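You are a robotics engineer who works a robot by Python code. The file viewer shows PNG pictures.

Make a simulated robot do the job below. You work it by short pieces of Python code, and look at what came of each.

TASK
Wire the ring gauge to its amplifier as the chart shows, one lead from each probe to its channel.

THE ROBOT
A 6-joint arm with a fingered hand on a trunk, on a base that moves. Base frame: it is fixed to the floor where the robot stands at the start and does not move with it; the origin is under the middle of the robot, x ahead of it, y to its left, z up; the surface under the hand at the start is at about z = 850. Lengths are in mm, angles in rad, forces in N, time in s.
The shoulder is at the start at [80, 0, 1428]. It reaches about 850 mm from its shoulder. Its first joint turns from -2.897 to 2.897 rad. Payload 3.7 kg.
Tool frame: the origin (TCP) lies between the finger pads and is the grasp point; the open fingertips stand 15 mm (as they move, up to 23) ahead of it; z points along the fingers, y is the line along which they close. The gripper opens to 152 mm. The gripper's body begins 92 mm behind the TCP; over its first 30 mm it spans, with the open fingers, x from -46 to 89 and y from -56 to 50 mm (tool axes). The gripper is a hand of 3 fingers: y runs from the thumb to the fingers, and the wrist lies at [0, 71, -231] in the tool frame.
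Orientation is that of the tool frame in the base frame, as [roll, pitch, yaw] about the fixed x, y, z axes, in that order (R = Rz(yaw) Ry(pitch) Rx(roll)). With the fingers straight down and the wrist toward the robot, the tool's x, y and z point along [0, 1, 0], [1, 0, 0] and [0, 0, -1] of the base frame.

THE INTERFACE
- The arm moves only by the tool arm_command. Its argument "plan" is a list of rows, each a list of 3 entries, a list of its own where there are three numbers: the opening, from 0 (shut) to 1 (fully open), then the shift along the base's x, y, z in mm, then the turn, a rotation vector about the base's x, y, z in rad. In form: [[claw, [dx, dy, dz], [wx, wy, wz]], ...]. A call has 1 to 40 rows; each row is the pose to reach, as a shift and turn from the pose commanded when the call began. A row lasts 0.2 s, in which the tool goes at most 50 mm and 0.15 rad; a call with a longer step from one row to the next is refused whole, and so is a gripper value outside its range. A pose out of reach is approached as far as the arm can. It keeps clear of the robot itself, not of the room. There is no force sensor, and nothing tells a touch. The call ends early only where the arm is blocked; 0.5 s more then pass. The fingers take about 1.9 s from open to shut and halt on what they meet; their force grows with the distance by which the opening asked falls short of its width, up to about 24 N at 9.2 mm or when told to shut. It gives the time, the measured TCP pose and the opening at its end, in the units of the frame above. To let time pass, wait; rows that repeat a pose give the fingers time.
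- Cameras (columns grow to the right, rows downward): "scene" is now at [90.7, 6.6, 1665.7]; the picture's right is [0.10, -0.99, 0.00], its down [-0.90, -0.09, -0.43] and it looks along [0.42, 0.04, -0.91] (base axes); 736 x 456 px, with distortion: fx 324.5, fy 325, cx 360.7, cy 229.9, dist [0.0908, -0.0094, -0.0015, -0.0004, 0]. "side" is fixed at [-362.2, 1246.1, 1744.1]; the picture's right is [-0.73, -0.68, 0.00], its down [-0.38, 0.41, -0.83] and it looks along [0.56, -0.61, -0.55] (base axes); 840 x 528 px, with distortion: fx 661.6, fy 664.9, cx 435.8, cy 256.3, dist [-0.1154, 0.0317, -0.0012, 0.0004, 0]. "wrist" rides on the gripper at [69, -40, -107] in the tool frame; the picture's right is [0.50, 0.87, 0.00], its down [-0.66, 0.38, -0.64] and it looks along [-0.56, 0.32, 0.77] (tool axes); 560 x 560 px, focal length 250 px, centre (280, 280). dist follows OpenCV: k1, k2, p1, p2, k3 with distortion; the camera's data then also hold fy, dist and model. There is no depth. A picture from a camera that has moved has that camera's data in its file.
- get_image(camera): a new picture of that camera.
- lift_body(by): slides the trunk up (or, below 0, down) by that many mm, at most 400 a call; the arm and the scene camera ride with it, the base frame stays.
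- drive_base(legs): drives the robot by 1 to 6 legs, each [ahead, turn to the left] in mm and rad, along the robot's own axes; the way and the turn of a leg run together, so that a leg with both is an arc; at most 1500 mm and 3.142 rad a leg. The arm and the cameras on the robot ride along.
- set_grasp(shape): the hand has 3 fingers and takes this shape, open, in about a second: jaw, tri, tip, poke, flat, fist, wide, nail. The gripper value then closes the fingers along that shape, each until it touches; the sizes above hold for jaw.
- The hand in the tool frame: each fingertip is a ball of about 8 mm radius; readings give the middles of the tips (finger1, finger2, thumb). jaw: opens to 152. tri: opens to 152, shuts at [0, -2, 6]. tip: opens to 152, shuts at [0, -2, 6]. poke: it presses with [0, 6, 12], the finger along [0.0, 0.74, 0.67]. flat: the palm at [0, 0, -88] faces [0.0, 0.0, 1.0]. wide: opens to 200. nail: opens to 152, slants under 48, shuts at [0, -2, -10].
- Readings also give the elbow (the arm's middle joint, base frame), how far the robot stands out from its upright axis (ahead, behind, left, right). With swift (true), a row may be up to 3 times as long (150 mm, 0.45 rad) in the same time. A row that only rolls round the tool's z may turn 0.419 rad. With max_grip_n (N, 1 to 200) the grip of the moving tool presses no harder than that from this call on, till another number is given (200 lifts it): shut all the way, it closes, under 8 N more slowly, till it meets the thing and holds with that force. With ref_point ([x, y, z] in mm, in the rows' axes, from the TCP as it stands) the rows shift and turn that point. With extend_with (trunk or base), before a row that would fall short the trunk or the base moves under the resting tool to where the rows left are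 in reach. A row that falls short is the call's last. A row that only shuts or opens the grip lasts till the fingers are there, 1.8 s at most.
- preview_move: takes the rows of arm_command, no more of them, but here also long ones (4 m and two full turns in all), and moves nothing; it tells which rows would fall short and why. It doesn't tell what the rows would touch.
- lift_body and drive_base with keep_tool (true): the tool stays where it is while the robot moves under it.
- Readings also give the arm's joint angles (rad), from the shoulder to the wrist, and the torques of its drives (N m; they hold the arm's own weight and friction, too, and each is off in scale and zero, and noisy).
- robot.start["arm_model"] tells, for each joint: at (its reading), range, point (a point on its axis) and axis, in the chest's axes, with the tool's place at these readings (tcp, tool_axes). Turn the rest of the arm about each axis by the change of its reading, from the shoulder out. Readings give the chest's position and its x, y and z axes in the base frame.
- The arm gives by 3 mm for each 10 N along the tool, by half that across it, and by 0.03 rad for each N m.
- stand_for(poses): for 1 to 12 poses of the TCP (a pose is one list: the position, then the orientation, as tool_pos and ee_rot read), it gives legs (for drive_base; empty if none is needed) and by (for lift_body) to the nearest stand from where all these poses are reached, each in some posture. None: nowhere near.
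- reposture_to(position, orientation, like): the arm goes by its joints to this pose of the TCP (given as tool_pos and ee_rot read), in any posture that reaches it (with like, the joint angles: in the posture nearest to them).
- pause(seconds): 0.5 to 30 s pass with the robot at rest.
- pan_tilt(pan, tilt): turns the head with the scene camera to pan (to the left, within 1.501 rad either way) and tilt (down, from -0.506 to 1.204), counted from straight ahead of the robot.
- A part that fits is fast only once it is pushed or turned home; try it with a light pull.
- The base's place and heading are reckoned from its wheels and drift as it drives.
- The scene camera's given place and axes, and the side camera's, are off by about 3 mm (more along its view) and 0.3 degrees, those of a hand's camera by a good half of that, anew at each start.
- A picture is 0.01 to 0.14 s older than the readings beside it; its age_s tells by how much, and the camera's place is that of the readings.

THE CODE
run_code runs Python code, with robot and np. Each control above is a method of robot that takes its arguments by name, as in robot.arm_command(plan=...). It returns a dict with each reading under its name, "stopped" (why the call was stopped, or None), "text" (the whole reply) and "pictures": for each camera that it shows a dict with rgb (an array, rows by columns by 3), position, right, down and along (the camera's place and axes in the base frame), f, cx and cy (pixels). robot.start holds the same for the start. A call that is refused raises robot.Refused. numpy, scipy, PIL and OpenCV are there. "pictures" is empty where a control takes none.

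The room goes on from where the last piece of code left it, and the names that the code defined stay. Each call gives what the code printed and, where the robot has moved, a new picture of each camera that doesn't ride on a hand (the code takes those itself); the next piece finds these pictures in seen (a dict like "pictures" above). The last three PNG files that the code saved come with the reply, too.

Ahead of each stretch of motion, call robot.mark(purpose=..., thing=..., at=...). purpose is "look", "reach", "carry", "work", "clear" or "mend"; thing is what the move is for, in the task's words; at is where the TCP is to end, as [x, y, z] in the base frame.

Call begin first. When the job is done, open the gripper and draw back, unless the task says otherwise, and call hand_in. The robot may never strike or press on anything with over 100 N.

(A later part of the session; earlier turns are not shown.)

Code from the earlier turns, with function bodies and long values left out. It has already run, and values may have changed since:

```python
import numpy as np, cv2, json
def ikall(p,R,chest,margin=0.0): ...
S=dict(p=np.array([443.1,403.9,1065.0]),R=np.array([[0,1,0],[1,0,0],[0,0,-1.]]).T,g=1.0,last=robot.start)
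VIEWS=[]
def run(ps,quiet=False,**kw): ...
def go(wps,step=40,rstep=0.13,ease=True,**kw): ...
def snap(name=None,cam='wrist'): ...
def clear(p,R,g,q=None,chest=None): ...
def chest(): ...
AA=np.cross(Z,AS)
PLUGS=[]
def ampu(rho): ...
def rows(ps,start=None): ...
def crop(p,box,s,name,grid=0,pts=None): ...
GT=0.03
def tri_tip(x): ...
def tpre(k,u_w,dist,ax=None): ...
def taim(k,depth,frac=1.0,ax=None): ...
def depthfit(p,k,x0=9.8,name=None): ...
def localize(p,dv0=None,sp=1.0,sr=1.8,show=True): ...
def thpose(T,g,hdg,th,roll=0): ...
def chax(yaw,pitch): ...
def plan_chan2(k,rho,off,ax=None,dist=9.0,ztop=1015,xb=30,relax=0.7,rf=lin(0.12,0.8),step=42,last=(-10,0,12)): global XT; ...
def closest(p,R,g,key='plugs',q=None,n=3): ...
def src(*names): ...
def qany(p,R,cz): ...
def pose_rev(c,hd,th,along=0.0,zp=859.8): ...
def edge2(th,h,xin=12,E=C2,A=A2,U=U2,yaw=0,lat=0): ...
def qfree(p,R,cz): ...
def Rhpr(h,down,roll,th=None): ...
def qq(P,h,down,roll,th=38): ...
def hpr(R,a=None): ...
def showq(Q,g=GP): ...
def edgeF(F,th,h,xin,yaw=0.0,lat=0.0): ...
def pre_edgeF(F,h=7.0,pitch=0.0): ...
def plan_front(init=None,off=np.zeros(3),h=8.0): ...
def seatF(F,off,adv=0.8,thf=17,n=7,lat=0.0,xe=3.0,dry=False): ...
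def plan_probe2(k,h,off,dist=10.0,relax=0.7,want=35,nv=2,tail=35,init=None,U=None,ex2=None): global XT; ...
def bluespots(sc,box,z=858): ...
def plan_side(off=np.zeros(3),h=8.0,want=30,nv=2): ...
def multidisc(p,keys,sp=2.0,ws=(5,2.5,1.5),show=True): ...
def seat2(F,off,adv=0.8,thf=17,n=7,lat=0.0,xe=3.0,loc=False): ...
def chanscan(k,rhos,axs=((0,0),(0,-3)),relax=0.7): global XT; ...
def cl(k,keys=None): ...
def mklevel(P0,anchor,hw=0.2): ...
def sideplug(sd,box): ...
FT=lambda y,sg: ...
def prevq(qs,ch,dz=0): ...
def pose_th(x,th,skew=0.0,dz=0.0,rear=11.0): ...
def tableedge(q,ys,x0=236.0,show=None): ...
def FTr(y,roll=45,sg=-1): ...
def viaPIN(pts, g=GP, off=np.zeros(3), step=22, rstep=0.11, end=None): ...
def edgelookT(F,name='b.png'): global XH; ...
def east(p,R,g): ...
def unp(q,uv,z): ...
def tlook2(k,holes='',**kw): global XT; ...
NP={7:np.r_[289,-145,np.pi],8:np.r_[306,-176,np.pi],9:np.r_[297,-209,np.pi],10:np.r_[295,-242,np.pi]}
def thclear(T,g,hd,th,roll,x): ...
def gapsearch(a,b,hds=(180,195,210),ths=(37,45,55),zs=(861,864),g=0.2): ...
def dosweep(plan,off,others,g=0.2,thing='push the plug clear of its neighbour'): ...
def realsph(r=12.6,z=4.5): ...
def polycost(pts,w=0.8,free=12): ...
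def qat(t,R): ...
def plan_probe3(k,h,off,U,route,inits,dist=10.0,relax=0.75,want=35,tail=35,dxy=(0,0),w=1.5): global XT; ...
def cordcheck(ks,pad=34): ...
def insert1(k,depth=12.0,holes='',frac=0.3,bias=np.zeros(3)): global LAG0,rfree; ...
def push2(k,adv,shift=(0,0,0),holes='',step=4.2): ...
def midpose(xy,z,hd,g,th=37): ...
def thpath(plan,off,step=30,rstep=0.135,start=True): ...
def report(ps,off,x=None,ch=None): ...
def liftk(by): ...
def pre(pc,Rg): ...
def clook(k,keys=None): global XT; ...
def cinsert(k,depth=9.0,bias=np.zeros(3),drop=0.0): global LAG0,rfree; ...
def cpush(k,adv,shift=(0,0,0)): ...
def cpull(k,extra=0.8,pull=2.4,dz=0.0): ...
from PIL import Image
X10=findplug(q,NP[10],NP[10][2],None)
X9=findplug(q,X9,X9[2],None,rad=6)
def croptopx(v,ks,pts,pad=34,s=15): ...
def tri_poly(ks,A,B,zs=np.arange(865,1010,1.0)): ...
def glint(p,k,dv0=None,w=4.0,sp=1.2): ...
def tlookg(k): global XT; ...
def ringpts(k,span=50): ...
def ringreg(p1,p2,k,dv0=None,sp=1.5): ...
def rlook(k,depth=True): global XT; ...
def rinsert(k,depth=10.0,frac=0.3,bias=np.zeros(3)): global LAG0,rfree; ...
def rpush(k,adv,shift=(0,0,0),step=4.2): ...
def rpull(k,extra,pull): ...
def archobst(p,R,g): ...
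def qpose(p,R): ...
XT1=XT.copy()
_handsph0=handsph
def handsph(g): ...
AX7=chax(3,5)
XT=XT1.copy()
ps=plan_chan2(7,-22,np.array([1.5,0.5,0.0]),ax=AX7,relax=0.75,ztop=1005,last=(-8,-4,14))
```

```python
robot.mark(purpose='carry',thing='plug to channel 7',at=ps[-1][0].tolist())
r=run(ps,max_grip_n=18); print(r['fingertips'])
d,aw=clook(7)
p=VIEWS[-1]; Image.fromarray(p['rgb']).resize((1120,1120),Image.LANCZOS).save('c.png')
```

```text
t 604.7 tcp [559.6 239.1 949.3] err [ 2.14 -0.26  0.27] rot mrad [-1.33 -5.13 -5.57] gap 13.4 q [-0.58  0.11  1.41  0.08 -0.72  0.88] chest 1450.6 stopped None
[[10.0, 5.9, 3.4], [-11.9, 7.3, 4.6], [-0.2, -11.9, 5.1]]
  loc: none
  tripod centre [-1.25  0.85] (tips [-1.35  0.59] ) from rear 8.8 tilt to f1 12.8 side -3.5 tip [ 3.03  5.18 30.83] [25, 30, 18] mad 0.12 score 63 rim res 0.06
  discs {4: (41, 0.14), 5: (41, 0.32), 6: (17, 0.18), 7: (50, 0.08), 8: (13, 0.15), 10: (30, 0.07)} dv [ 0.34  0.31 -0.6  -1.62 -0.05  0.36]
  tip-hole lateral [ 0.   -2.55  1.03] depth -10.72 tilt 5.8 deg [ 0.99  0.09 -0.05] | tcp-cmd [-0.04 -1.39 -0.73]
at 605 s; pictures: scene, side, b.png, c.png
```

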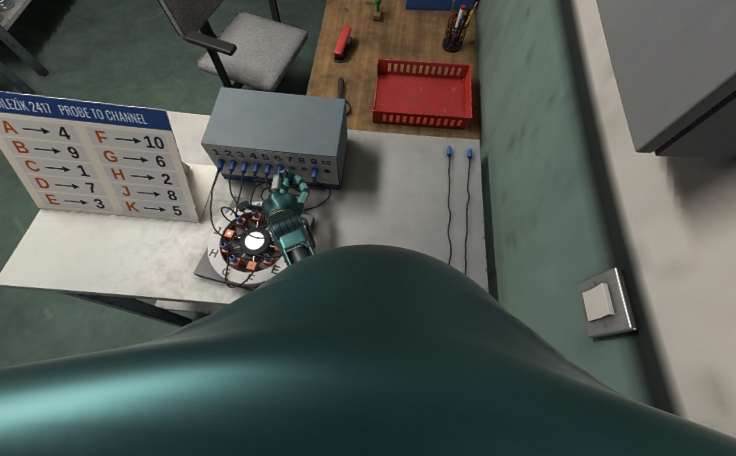

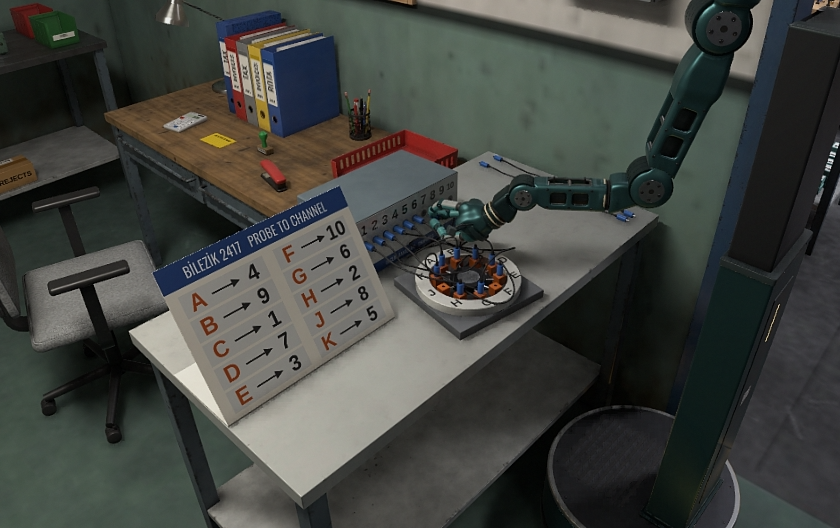

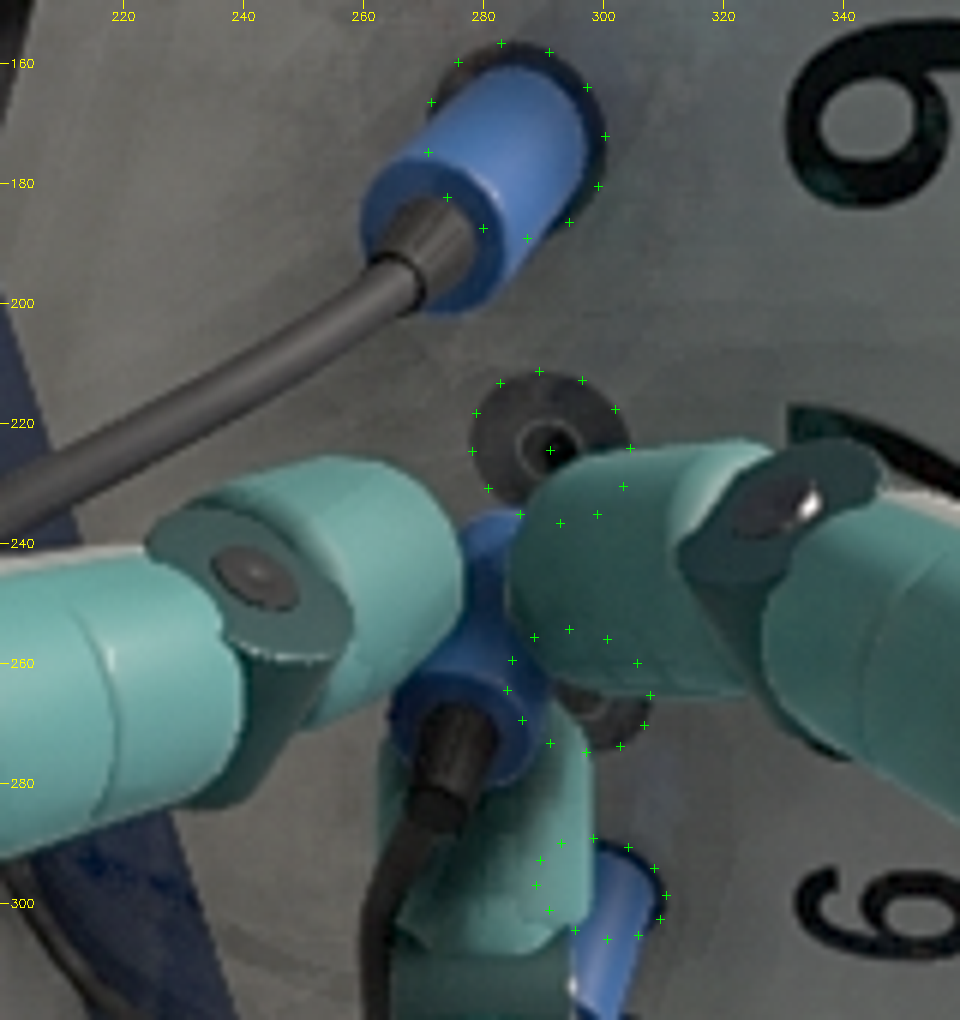

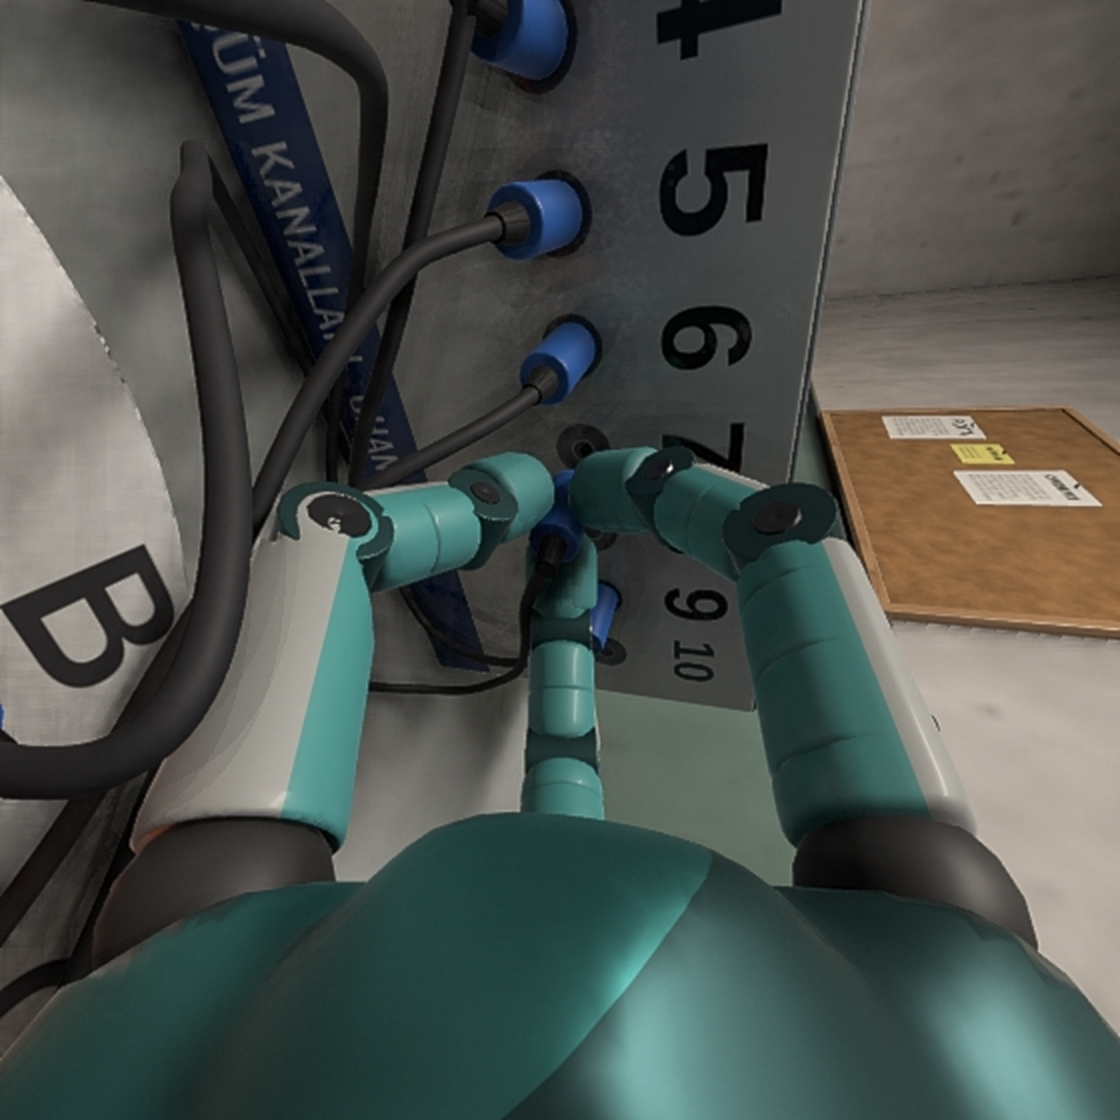

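```python
for k in (4,5,6): depthfit(p,k,x0=9.4)
pa,Ra=taim(7,-3.0,1.0,ax=chax(3.5,3)); print(closest(pa,Ra,0.07,n=3))
robot.mark(purpose='carry',thing='plug to channel 7',at=pa.tolist())
r=go([(pa,Ra,GT)],step=5,ease=False); d,aw=clook(7)
```

```text
socket 4 depth 9.34 tilt [1.05 0.99] off [-0.18  0.21] [60, 27, 35] mad 0.21
  socket 5 depth 9.84 tilt [1.15 4.19] off [-0.16 -0.09] [109, 50, 36] mad 0.24
  socket 6 depth 10.09 tilt [-2.14  1.21] off [ 0.1  -0.03] [88, 41, 25] mad 0.14
([(17, [461.0, 258.0, 952.0], 5.0), (12, [566.0, 253.0, 935.0], 7.6), (18, [450.0, 238.0, 982.0], 11.6)], array([-0.59,  0.14,  1.37,  0.05, -0.71,  0.93]))
t 605.5 tcp [565.2 243.5 946.4] err [ 0.04  0.77 -1.58] rot mrad [-0.98 -3.54 -1.28] gap 13.4 q [-0.59  0.14  1.37  0.04 -0.7   0.93] chest 1450.5 stopped None
  loc: none
  tripod centre [-1.22  0.83] (tips [-1.35  0.59] ) from rear 8.8 tilt to f1 12.7 side -3.2 tip [ 3.08  5.01 30.82] [22, 32, 15] mad 0.14 score 64 rim res 0.10
  discs {4: (39, 0.15), 5: (42, 0.19), 6: (18, 0.15), 7: (29, 0.14), 8: (23, 0.18), 10: (29, 0.07)} dv [-1.82 -0.08 -1.46  0.02  0.4  -0.91]
  tip-hole lateral [-0.    0.98 -0.4 ] depth -3.68 tilt 5.0 deg [ 1.    0.07 -0.06] | tcp-cmd [-0.67 -0.63 -1.04]
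at 606 s; pictures: scene, side, b.png
```

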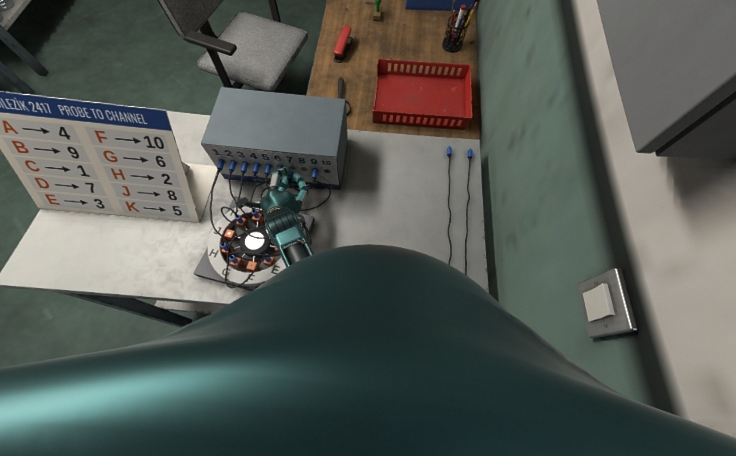

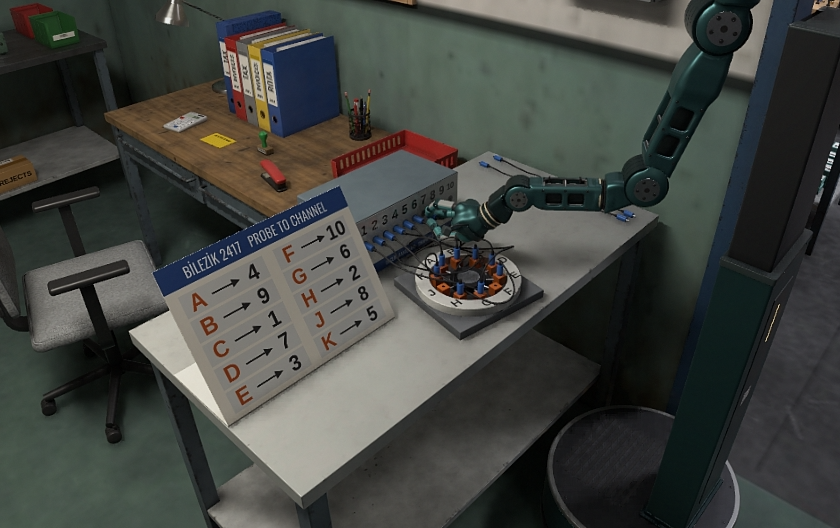

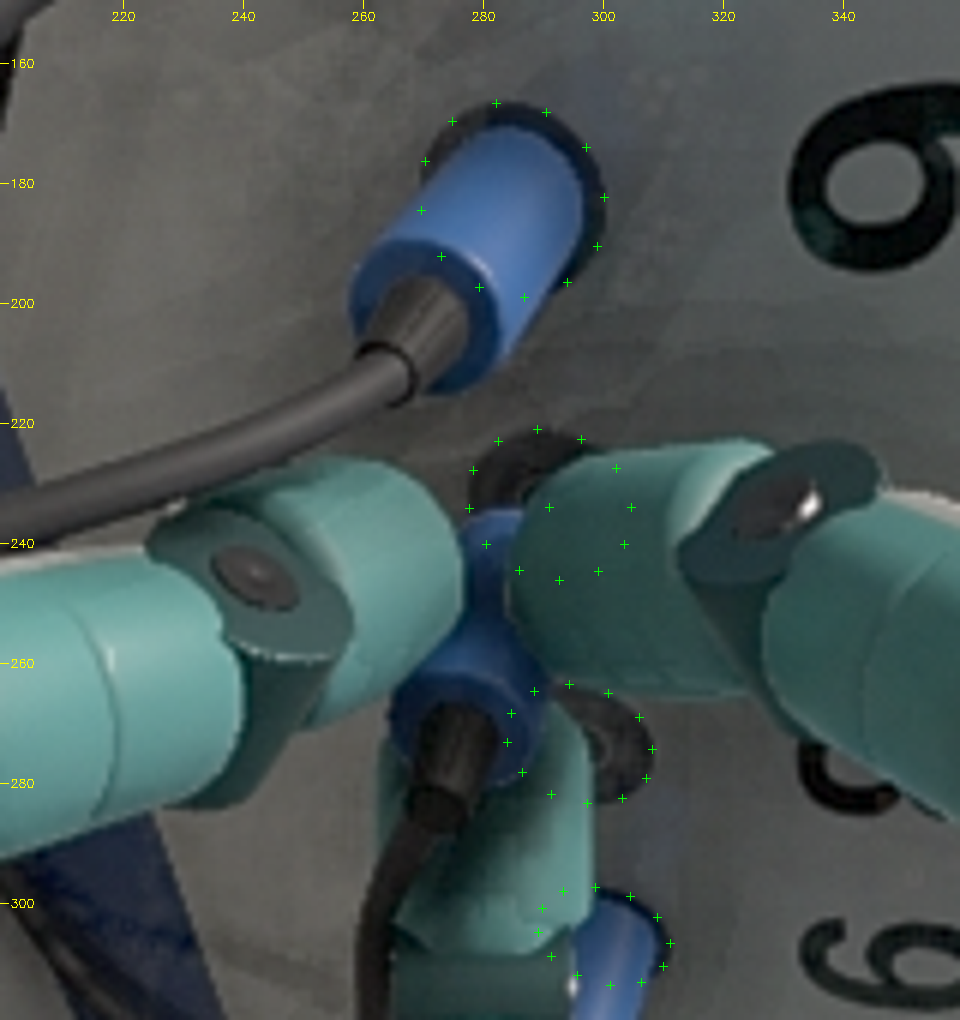

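```python
d,aw=cinsert(7,8,drop=0.4)
```

```text
t 606.7 tcp [574.4 242.1 948.6] err [-2.44  0.35  0.62] rot mrad [-1.82 -2.57 -0.68] gap 13.4 q [-0.58  0.16  1.34  0.07 -0.7   0.89] chest 1450.5 stopped None
  force [-0.76 -2.15  2.88] lag 2.5
  loc: none
  tripod centre [-1.3   0.95] (tips [-1.35  1.39] ) from rear 9.1 tilt to f1 13.7 side -2.7 tip [ 3.46  5.14 30.41] [15, 26, 14] mad 0.09 score 52 rim res 0.12
  discs {4: (47, 0.19), 5: (47, 0.33), 6: (20, 0.15), 7: (19, 0.11), 8: (17, 0.1), 10: (27, 0.04)} dv [-0.52  0.2   0.67 -0.05 -0.24 -0.08]
  tip-hole lateral [-0.    0.14  1.15] depth 3.95 tilt 5.4 deg [ 1.    0.08 -0.04] | tcp-cmd [-4.42 -0.79  0.05]
  socket 7 depth 2.55 tilt [-2.82 -3.5 ] off [0.03 0.07] [8, 6, 14] mad 0.24
at 607 s; pictures: scene, side, b.png
```

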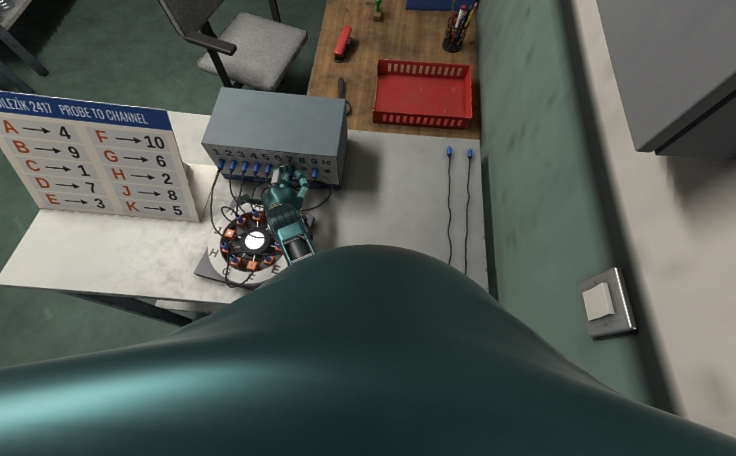

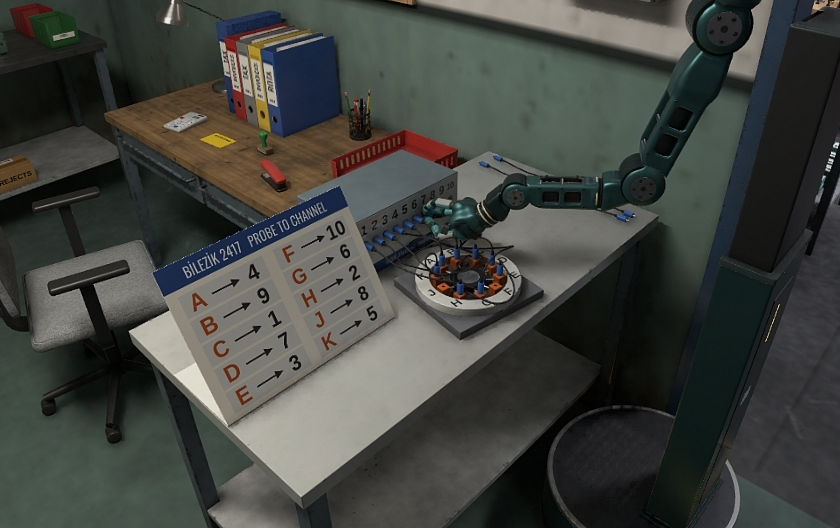

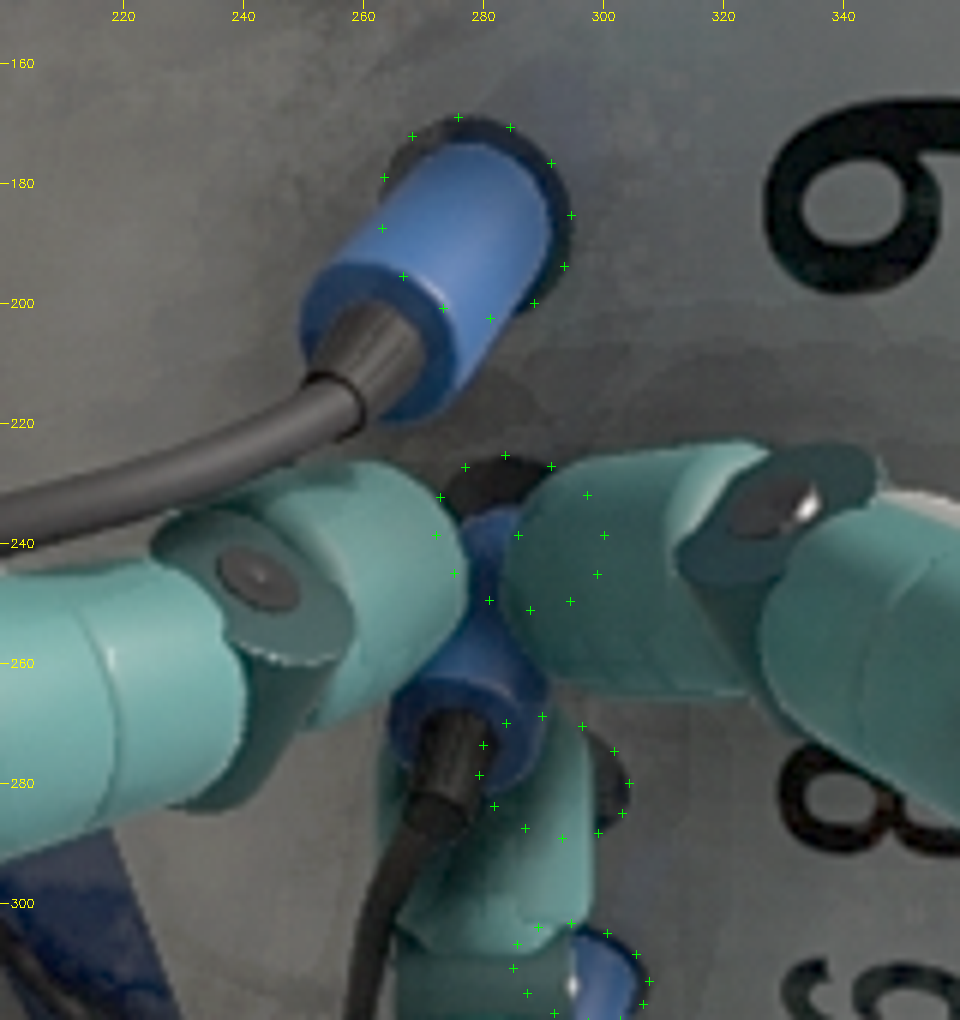

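```python
d,aw=cpush(7,7.5,shift=(0,0.2,-1.9))
```

```text
t 607.8 tcp [579.6 243.  946.1] err [-4.74  1.04  0.02] rot mrad [-0.27 -5.29 -0.47] gap 13.7 q [-0.57  0.18  1.31  0.08 -0.69  0.88] chest 1450.8 stopped None
  force [ 8.74  0.68 -3.41] lag 4.8
  loc: none
  tripod centre [-1.31  0.94] (tips [-1.35  1.39] ) from rear 9.5 tilt to f1 17.2 side -4.1 tip [ 4.39  6.37 29.58] [17, 26, 21] mad 0.15 score 57 rim res 0.07
  discs {4: (54, 0.14), 5: (48, 0.26), 6: (21, 0.15), 7: (11, 0.1), 8: (17, 0.14), 10: (28, 0.06)} dv [-0.79 -0.31 -0.58 -0.75  0.11  0.24]
  tip-hole lateral [-0.    0.5   1.45] depth 9.22 tilt 5.0 deg [1.   0.08 0.03] | tcp-cmd [-6.29 -0.57  0.54]
  socket 7 depth 7.96 tilt [-3.27 -1.77] off [0.   0.04] [10, 28, 21] mad 0.14
at 608 s; pictures: scene, side, b.png
```

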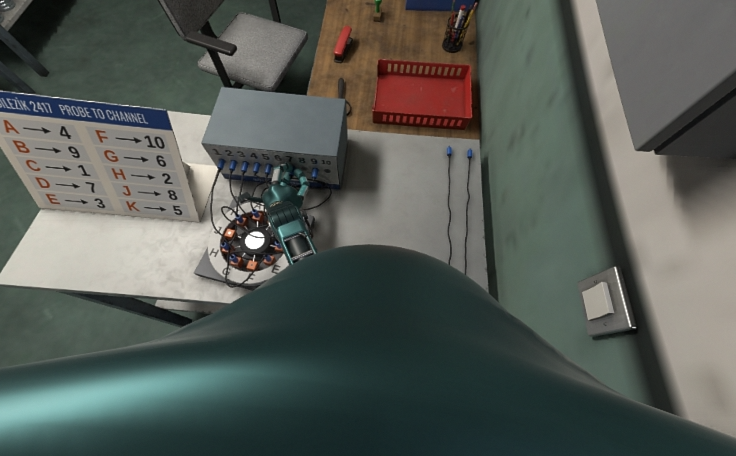

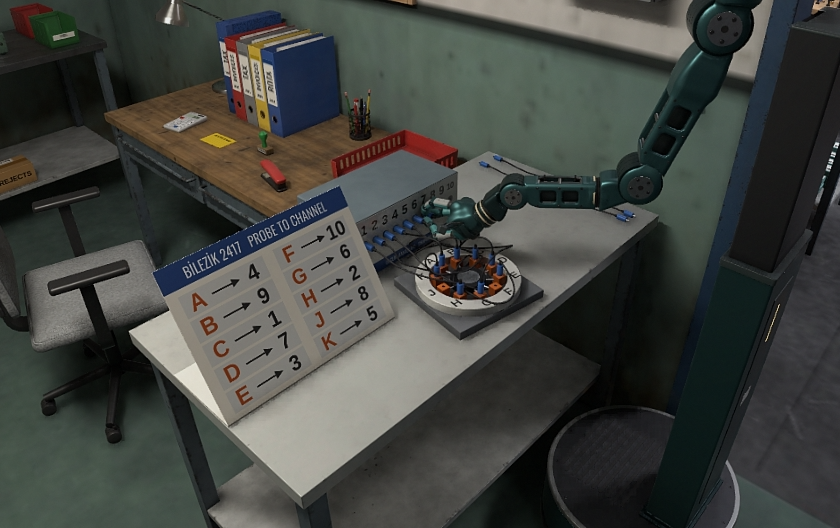

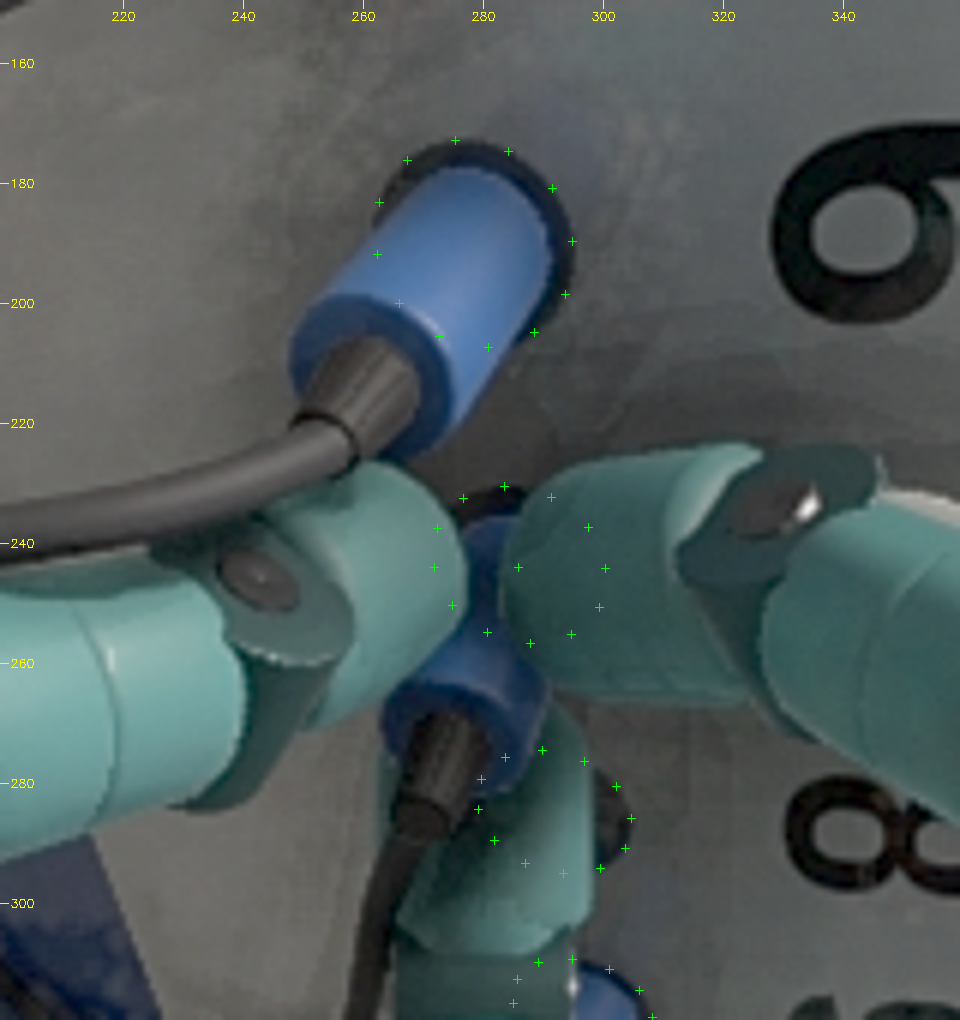

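```python
d,aw=cpush(7,2.4,shift=(0,0.9,0.2))
```

```text
t 608.1 tcp [580.  243.5 946.7] err [-6.74  0.64  0.42] rot mrad [-0.98 -3.54 -1.28] gap 13.8 q [-0.57  0.18  1.3   0.08 -0.69  0.88] chest 1450.6 stopped None
  force [ 8.97  0.92 -2.3 ] lag 6.8
  loc: none
  tripod centre [-1.21  0.88] (tips [-1.35  1.39] ) from rear 9.7 tilt to f1 17.3 side -4.8 tip [ 4.34  6.54 29.37] [19, 35, 24] mad 0.17 score 65 rim res 0.17
  discs {4: (42, 0.17), 5: (45, 0.28), 6: (21, 0.14), 7: (6, 0.12), 8: (15, 0.1), 10: (28, 0.05)} dv [-0.62 -1.45 -0.43  0.21 -0.01 -0.83]
  tip-hole lateral [-0.    0.77  1.39] depth 9.98 tilt 4.5 deg [1.   0.07 0.03] | tcp-cmd [-7.75 -1.02  0.17]
  socket 7 depth 9.38 tilt [-2.95 -0.93] off [0.03 0.07] [19, 31, 23] mad 0.17
at 608 s; pictures: scene, side, b.png
```

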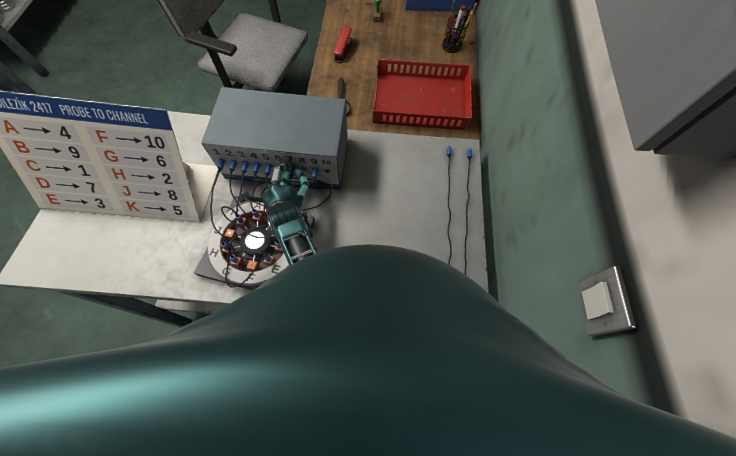

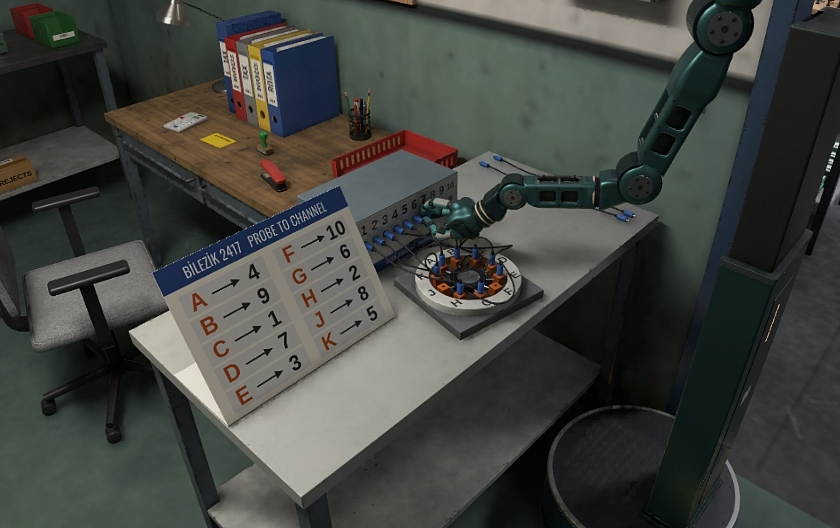

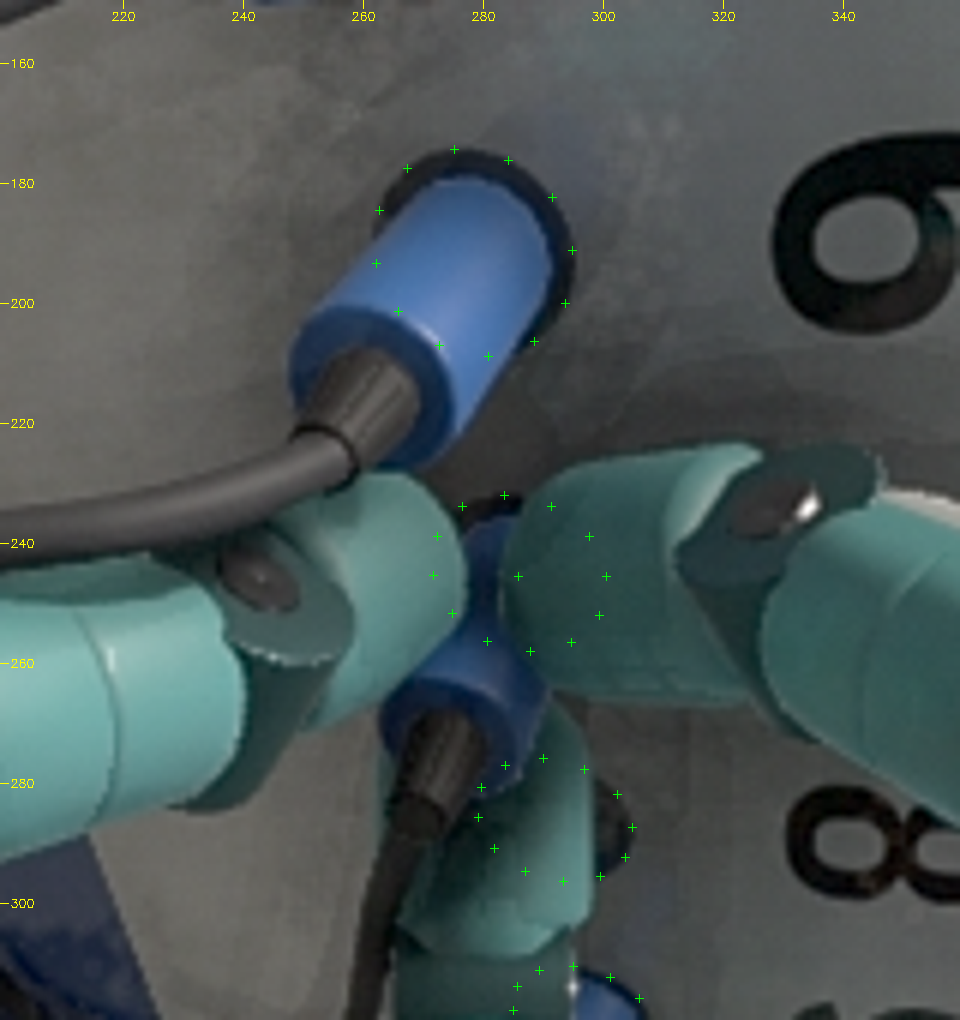

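```python
dd=cpull(7,0.7,2.2,dz=0.3)
```

```text
t 609.2 tcp [578.8 242.6 947.2] err [ 1.04 -0.26  0.62] rot mrad [ 1.69 -5.64 -0.48] gap 13.2 q [-0.57  0.17  1.32  0.07 -0.69  0.89] chest 1451.0 stopped None
  force [ 0.83  0.99 -3.  ] lag -1.0
  loc: none
  tripod centre [-1.29  0.52] (tips [-1.35  0.52] ) from rear 8.9 tilt to f1 15.3 side -4.7 tip [ 3.67  5.9  30.36] [8, 21, 22] mad 0.11 score 45 rim res 0.08
  discs {4: (51, 0.13), 5: (50, 0.26), 6: (19, 0.16), 8: (16, 0.08), 10: (29, 0.08)} dv [-0.29 -0.68 -0.74 -1.07  0.    0.18]
  tip-hole lateral [-0.    0.63  0.44] depth 9.67 tilt 3.4 deg [ 1.    0.06 -0.  ] | tcp-cmd [ 0.22 -1.    0.01]
  socket 7 depth 9.24 tilt [-2.56 -1.14] off [-0.01  0.02] [8, 18, 22] mad 0.10
at 609 s; pictures: scene, side, b.png
```

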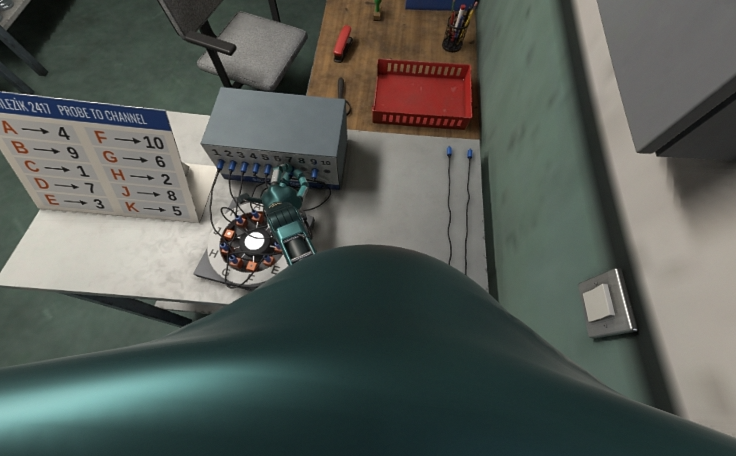

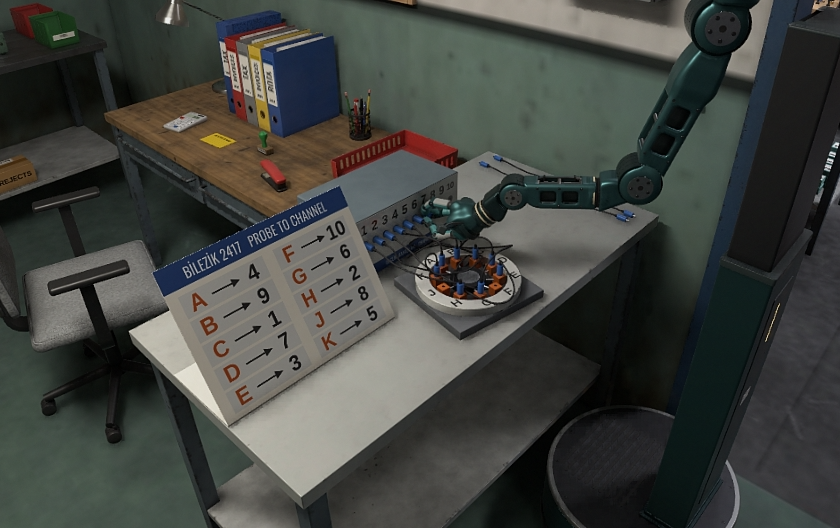

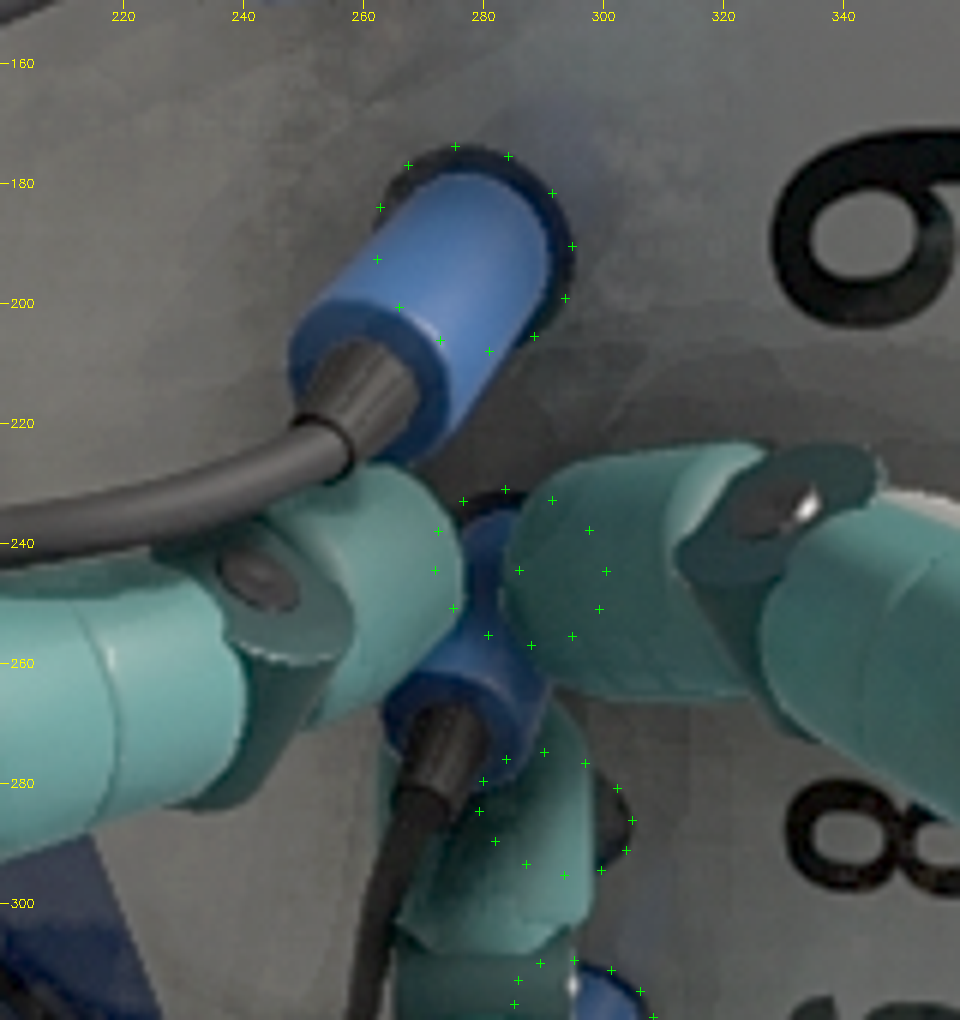

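```python
p0,R0=S['p'].copy(),S['R'].copy(); pb=p0+AA*0.7
rel=[((0,0,0),0.11),((-2.5,-0.4,0.8),0.16),((-12,-1.2,3.8),0.16),((-24,-2.5,9),0.16),((-35,-5,24),0.17),((-42,-12,48),0.18),((-46,-28,74),0.19)]
PS=[(pb+np.array(d,float),R0,g_) for d,g_ in rel]; PLUGS.append(7)
for p_,R_,g_ in PS: print(p_.round(1),{k:round(float(v),1) for k,v in clear(p_+[0.2,-1,0],R_,g_).items() if v<30},closest(p_+[0.2,-1,0],R_,g_,n=3)[0])
```

```text
[578.5 242.9 946.6] {'amp': 0.8, 'gauge': 20.7, 'plugs': 0.6} [(12, [579.0, 254.0, 931.0], 0.6), (6, [583.0, 223.0, 942.0], 1.0), (0, [588.0, 249.0, 962.0], 1.9)]
[576.  242.5 947.4] {'amp': 2.3, 'gauge': 18.9, 'plugs': 3.5} [(12, [575.0, 256.0, 929.0], 3.5), (6, [581.0, 219.0, 943.0], 5.2), (0, [587.0, 250.0, 966.0], 6.2)]
[566.5 241.7 950.4] {'amp': 11.8, 'gauge': 18.0, 'plugs': 3.3} [(12, [566.0, 255.0, 932.0], 3.3), (6, [571.0, 218.0, 946.0], 6.1), (17, [463.0, 256.0, 955.0], 8.3)]
[554.5 240.4 955.6] {'amp': 23.8, 'gauge': 22.0, 'plugs': 4.8} [(12, [554.0, 253.0, 937.0], 4.8), (6, [559.0, 217.0, 951.0], 11.9), (17, [451.0, 255.0, 960.0], 12.3)]
[543.5 237.9 970.6] {'plugs': 13.7} [(12, [543.0, 251.0, 952.0], 13.7), (16, [468.0, 261.0, 956.0], 19.8), (17, [440.0, 252.0, 975.0], 21.9)]
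[536.5 230.9 994.6] {'plugs': 29.8} [(12, [535.0, 245.0, 975.0], 29.8), (15, [484.0, 259.0, 968.0], 36.2), (13, [517.0, 252.0, 970.0], 42.9)]
[ 532.5  214.9 1020.6] {} [(12, [531.0, 229.0, 1000.0], 53.0), (13, [513.0, 236.0, 996.0], 59.9), (15, [480.0, 244.0, 994.0], 62.9)]
at 609 s; pictures: none, as the robot has not moved
```

```python
robot.mark(purpose='clear',thing='plug in channel 7',at=PS[-1][0].tolist())
r=run(PS,max_grip_n=8)
p=snap(); Image.fromarray(p['rgb']).resize((1120,1120),Image.LANCZOS).save('c.png')
v=snap(cam='side'); v['rgb']=np.clip((v['rgb'].astype(float)/255)**0.7*255,0,255).astype(np.uint8); crop(v,(350,180,540,330),6,'b.png',20)
try:
    localize(p); multidisc(p,[5,6,7,8,10],sp=1.3,ws=(4,2,1.5))
    for k in (5,6,7): depthfit(p,k,x0=9.4)
except Exception as e: print(e)
```

```text
t 611.2 tcp [ 533.7  214.9 1020.3] err [ 1.24  0.04 -0.28] rot mrad [ 1.56 -0.74 -1.89] gap 27.7 q [-0.58  0.    1.81  0.05 -1.01  0.92] chest 1451.0 stopped None
  loc [10] dv [-0.82 -0.67 -0.37 -0.08  0.52 -0.75] maxres 0.04
  discs {5: (24, 0.3), 6: (26, 0.23), 8: (32, 0.07), 10: (49, 0.08)} dv [-1.15 -0.5  -0.46 -1.02  0.35 -0.25]
  socket 5 depth 8.89 tilt [0.84 3.77] off [-0.33  0.09] [119, 27, 19] mad 0.19
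  socket 6 depth 8.94 tilt [0.9  4.56] off [-0.2  -0.02] [102, 29, 26] mad 0.15
  socket 7 depth 9.97 tilt [-2.36  0.03] off [0.07 0.03] [80, 25, 22] mad 0.15
at 611 s; pictures: scene, side, c.png, b.png
```

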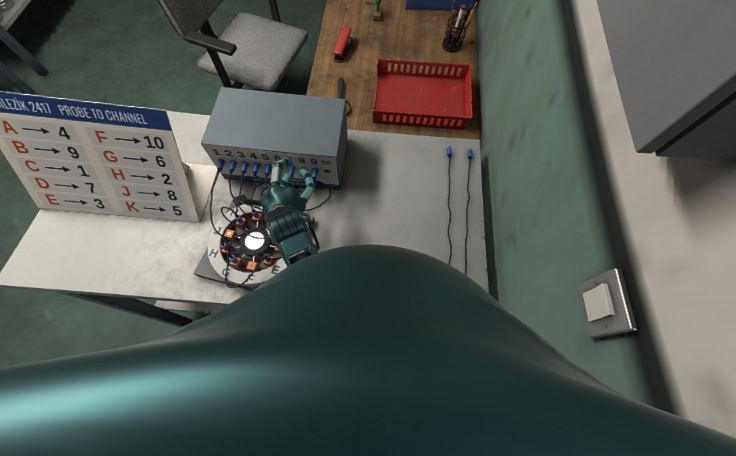

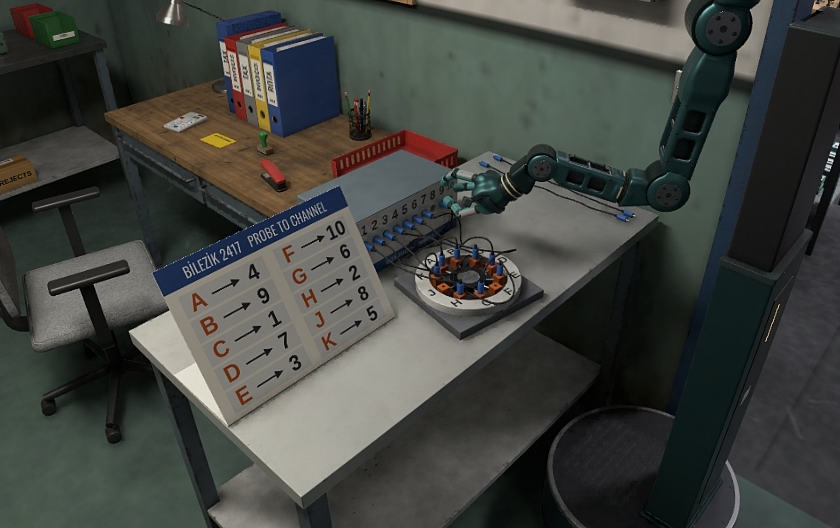

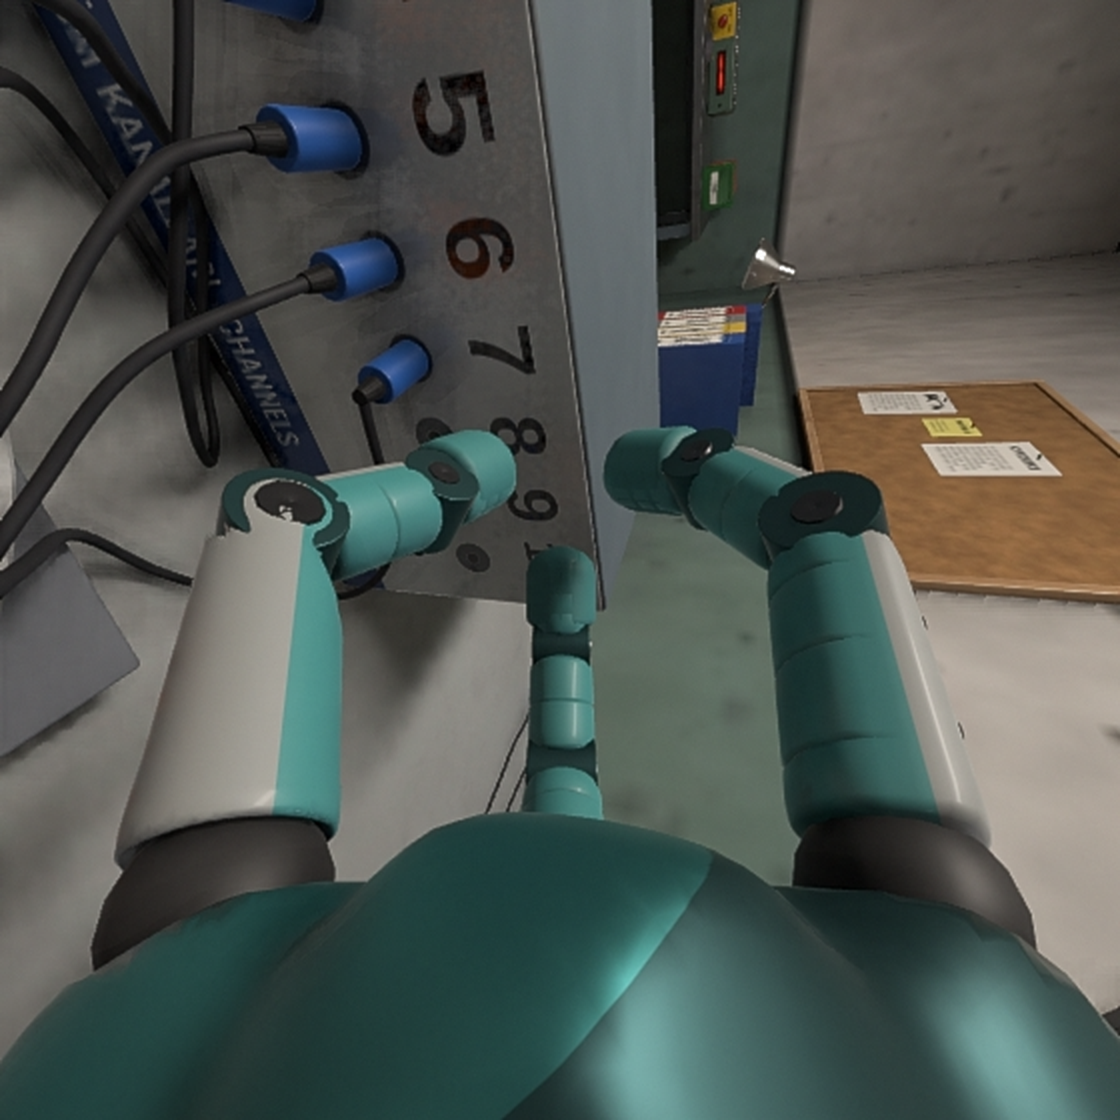

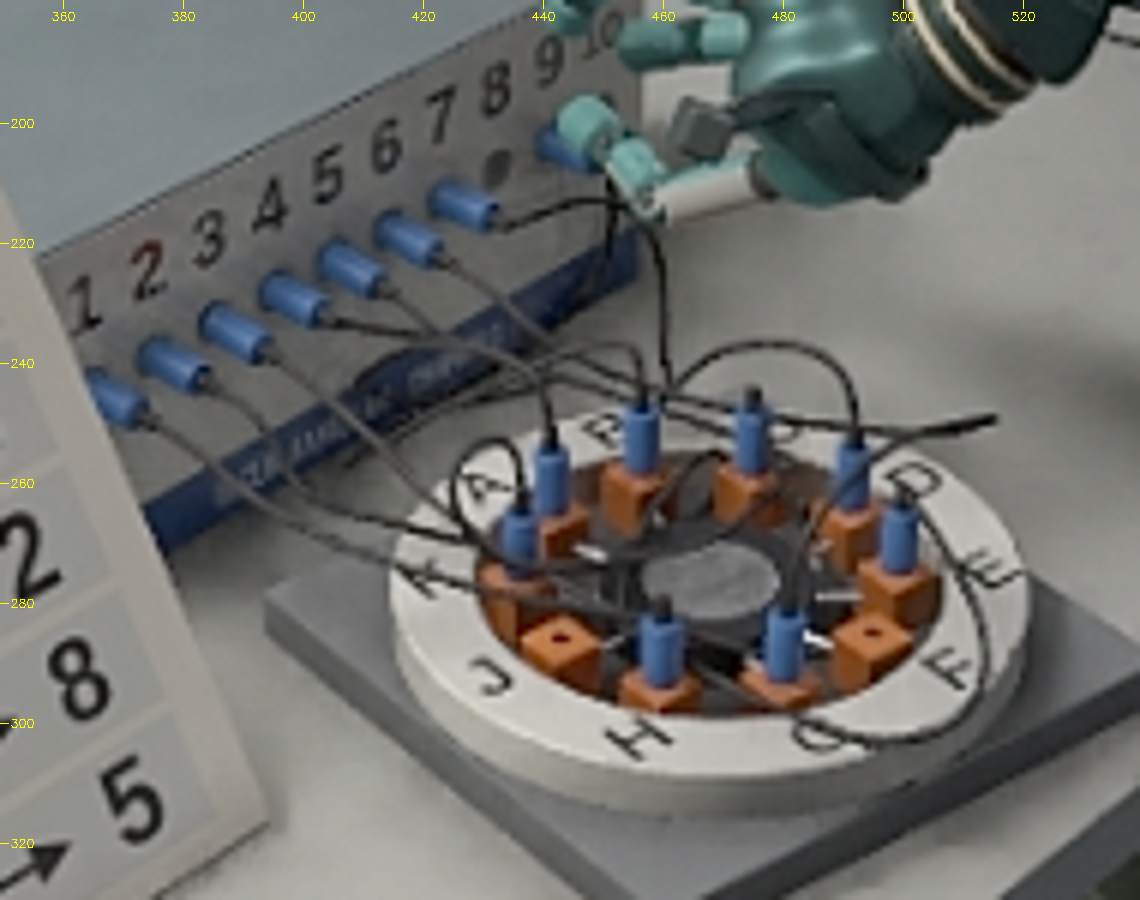

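```python
NP[9]=X9; NP[10]=X10; print(X9,X10)
for hd in (180,188,195):
  for x in (296,300,304):
    best=max((min(thclear((x,y,862),0.2,hd,44,0,X9),thclear((x,y,862),0.2,hd,44,0,X10)),y) for y in np.arange(-233,-220,0.5))
    P_=thpose(np.array([x,best[1],862]),0.2,hd,44,0); s=[q for q in ikall(*P_[:2],chest()) if q[4]<0]
    print(hd,x,np.round(best,1),{k:round(float(v),1) for k,v in clear(*P_,s[0],chest()).items() if v<60},np.round(s[0],2))
cordcheck('J')
```

```text
[ 296.89 -210.64    3.15] [ 294.58 -243.53    3.08]
180 296 [  -1.4 -225. ] {'table': 1.2, 'wall': 42.5} [ 0.38  0.27  1.16 -0.69 -1.56 -2.67]
180 300 [  -1.1 -225. ] {'table': 1.2, 'wall': 42.5} [ 0.38  0.28  1.14 -0.69 -1.56 -2.66]
180 304 [  -0.1 -226. ] {'table': 1.2, 'wall': 41.5} [ 0.38  0.3   1.12 -0.69 -1.55 -2.66]
188 296 [  -0.6 -225.5] {'table': 1.2, 'wall': 49.0} [ 0.35  0.21  1.25 -0.7  -1.51 -2.77]
188 300 [  -0.2 -226. ] {'table': 1.2, 'wall': 48.5} [ 0.35  0.22  1.23 -0.7  -1.51 -2.76]
188 304 [   0.4 -226.5] {'table': 1.2, 'wall': 48.0} [ 0.35  0.23  1.21 -0.7  -1.51 -2.76]
195 296 [  -0.  -226.5] {'table': 1.2, 'wall': 54.8} [ 0.33  0.15  1.33 -0.71 -1.46 -2.86]
195 300 [   0.3 -226.5] {'table': 1.2, 'wall': 54.8} [ 0.32  0.17  1.31 -0.71 -1.46 -2.85]
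195 304 [   0.6 -227. ] {'table': 1.2, 'wall': 54.3} [ 0.32  0.18  1.29 -0.71 -1.46 -2.85]
at 611 s; pictures: a.png, b.png
```

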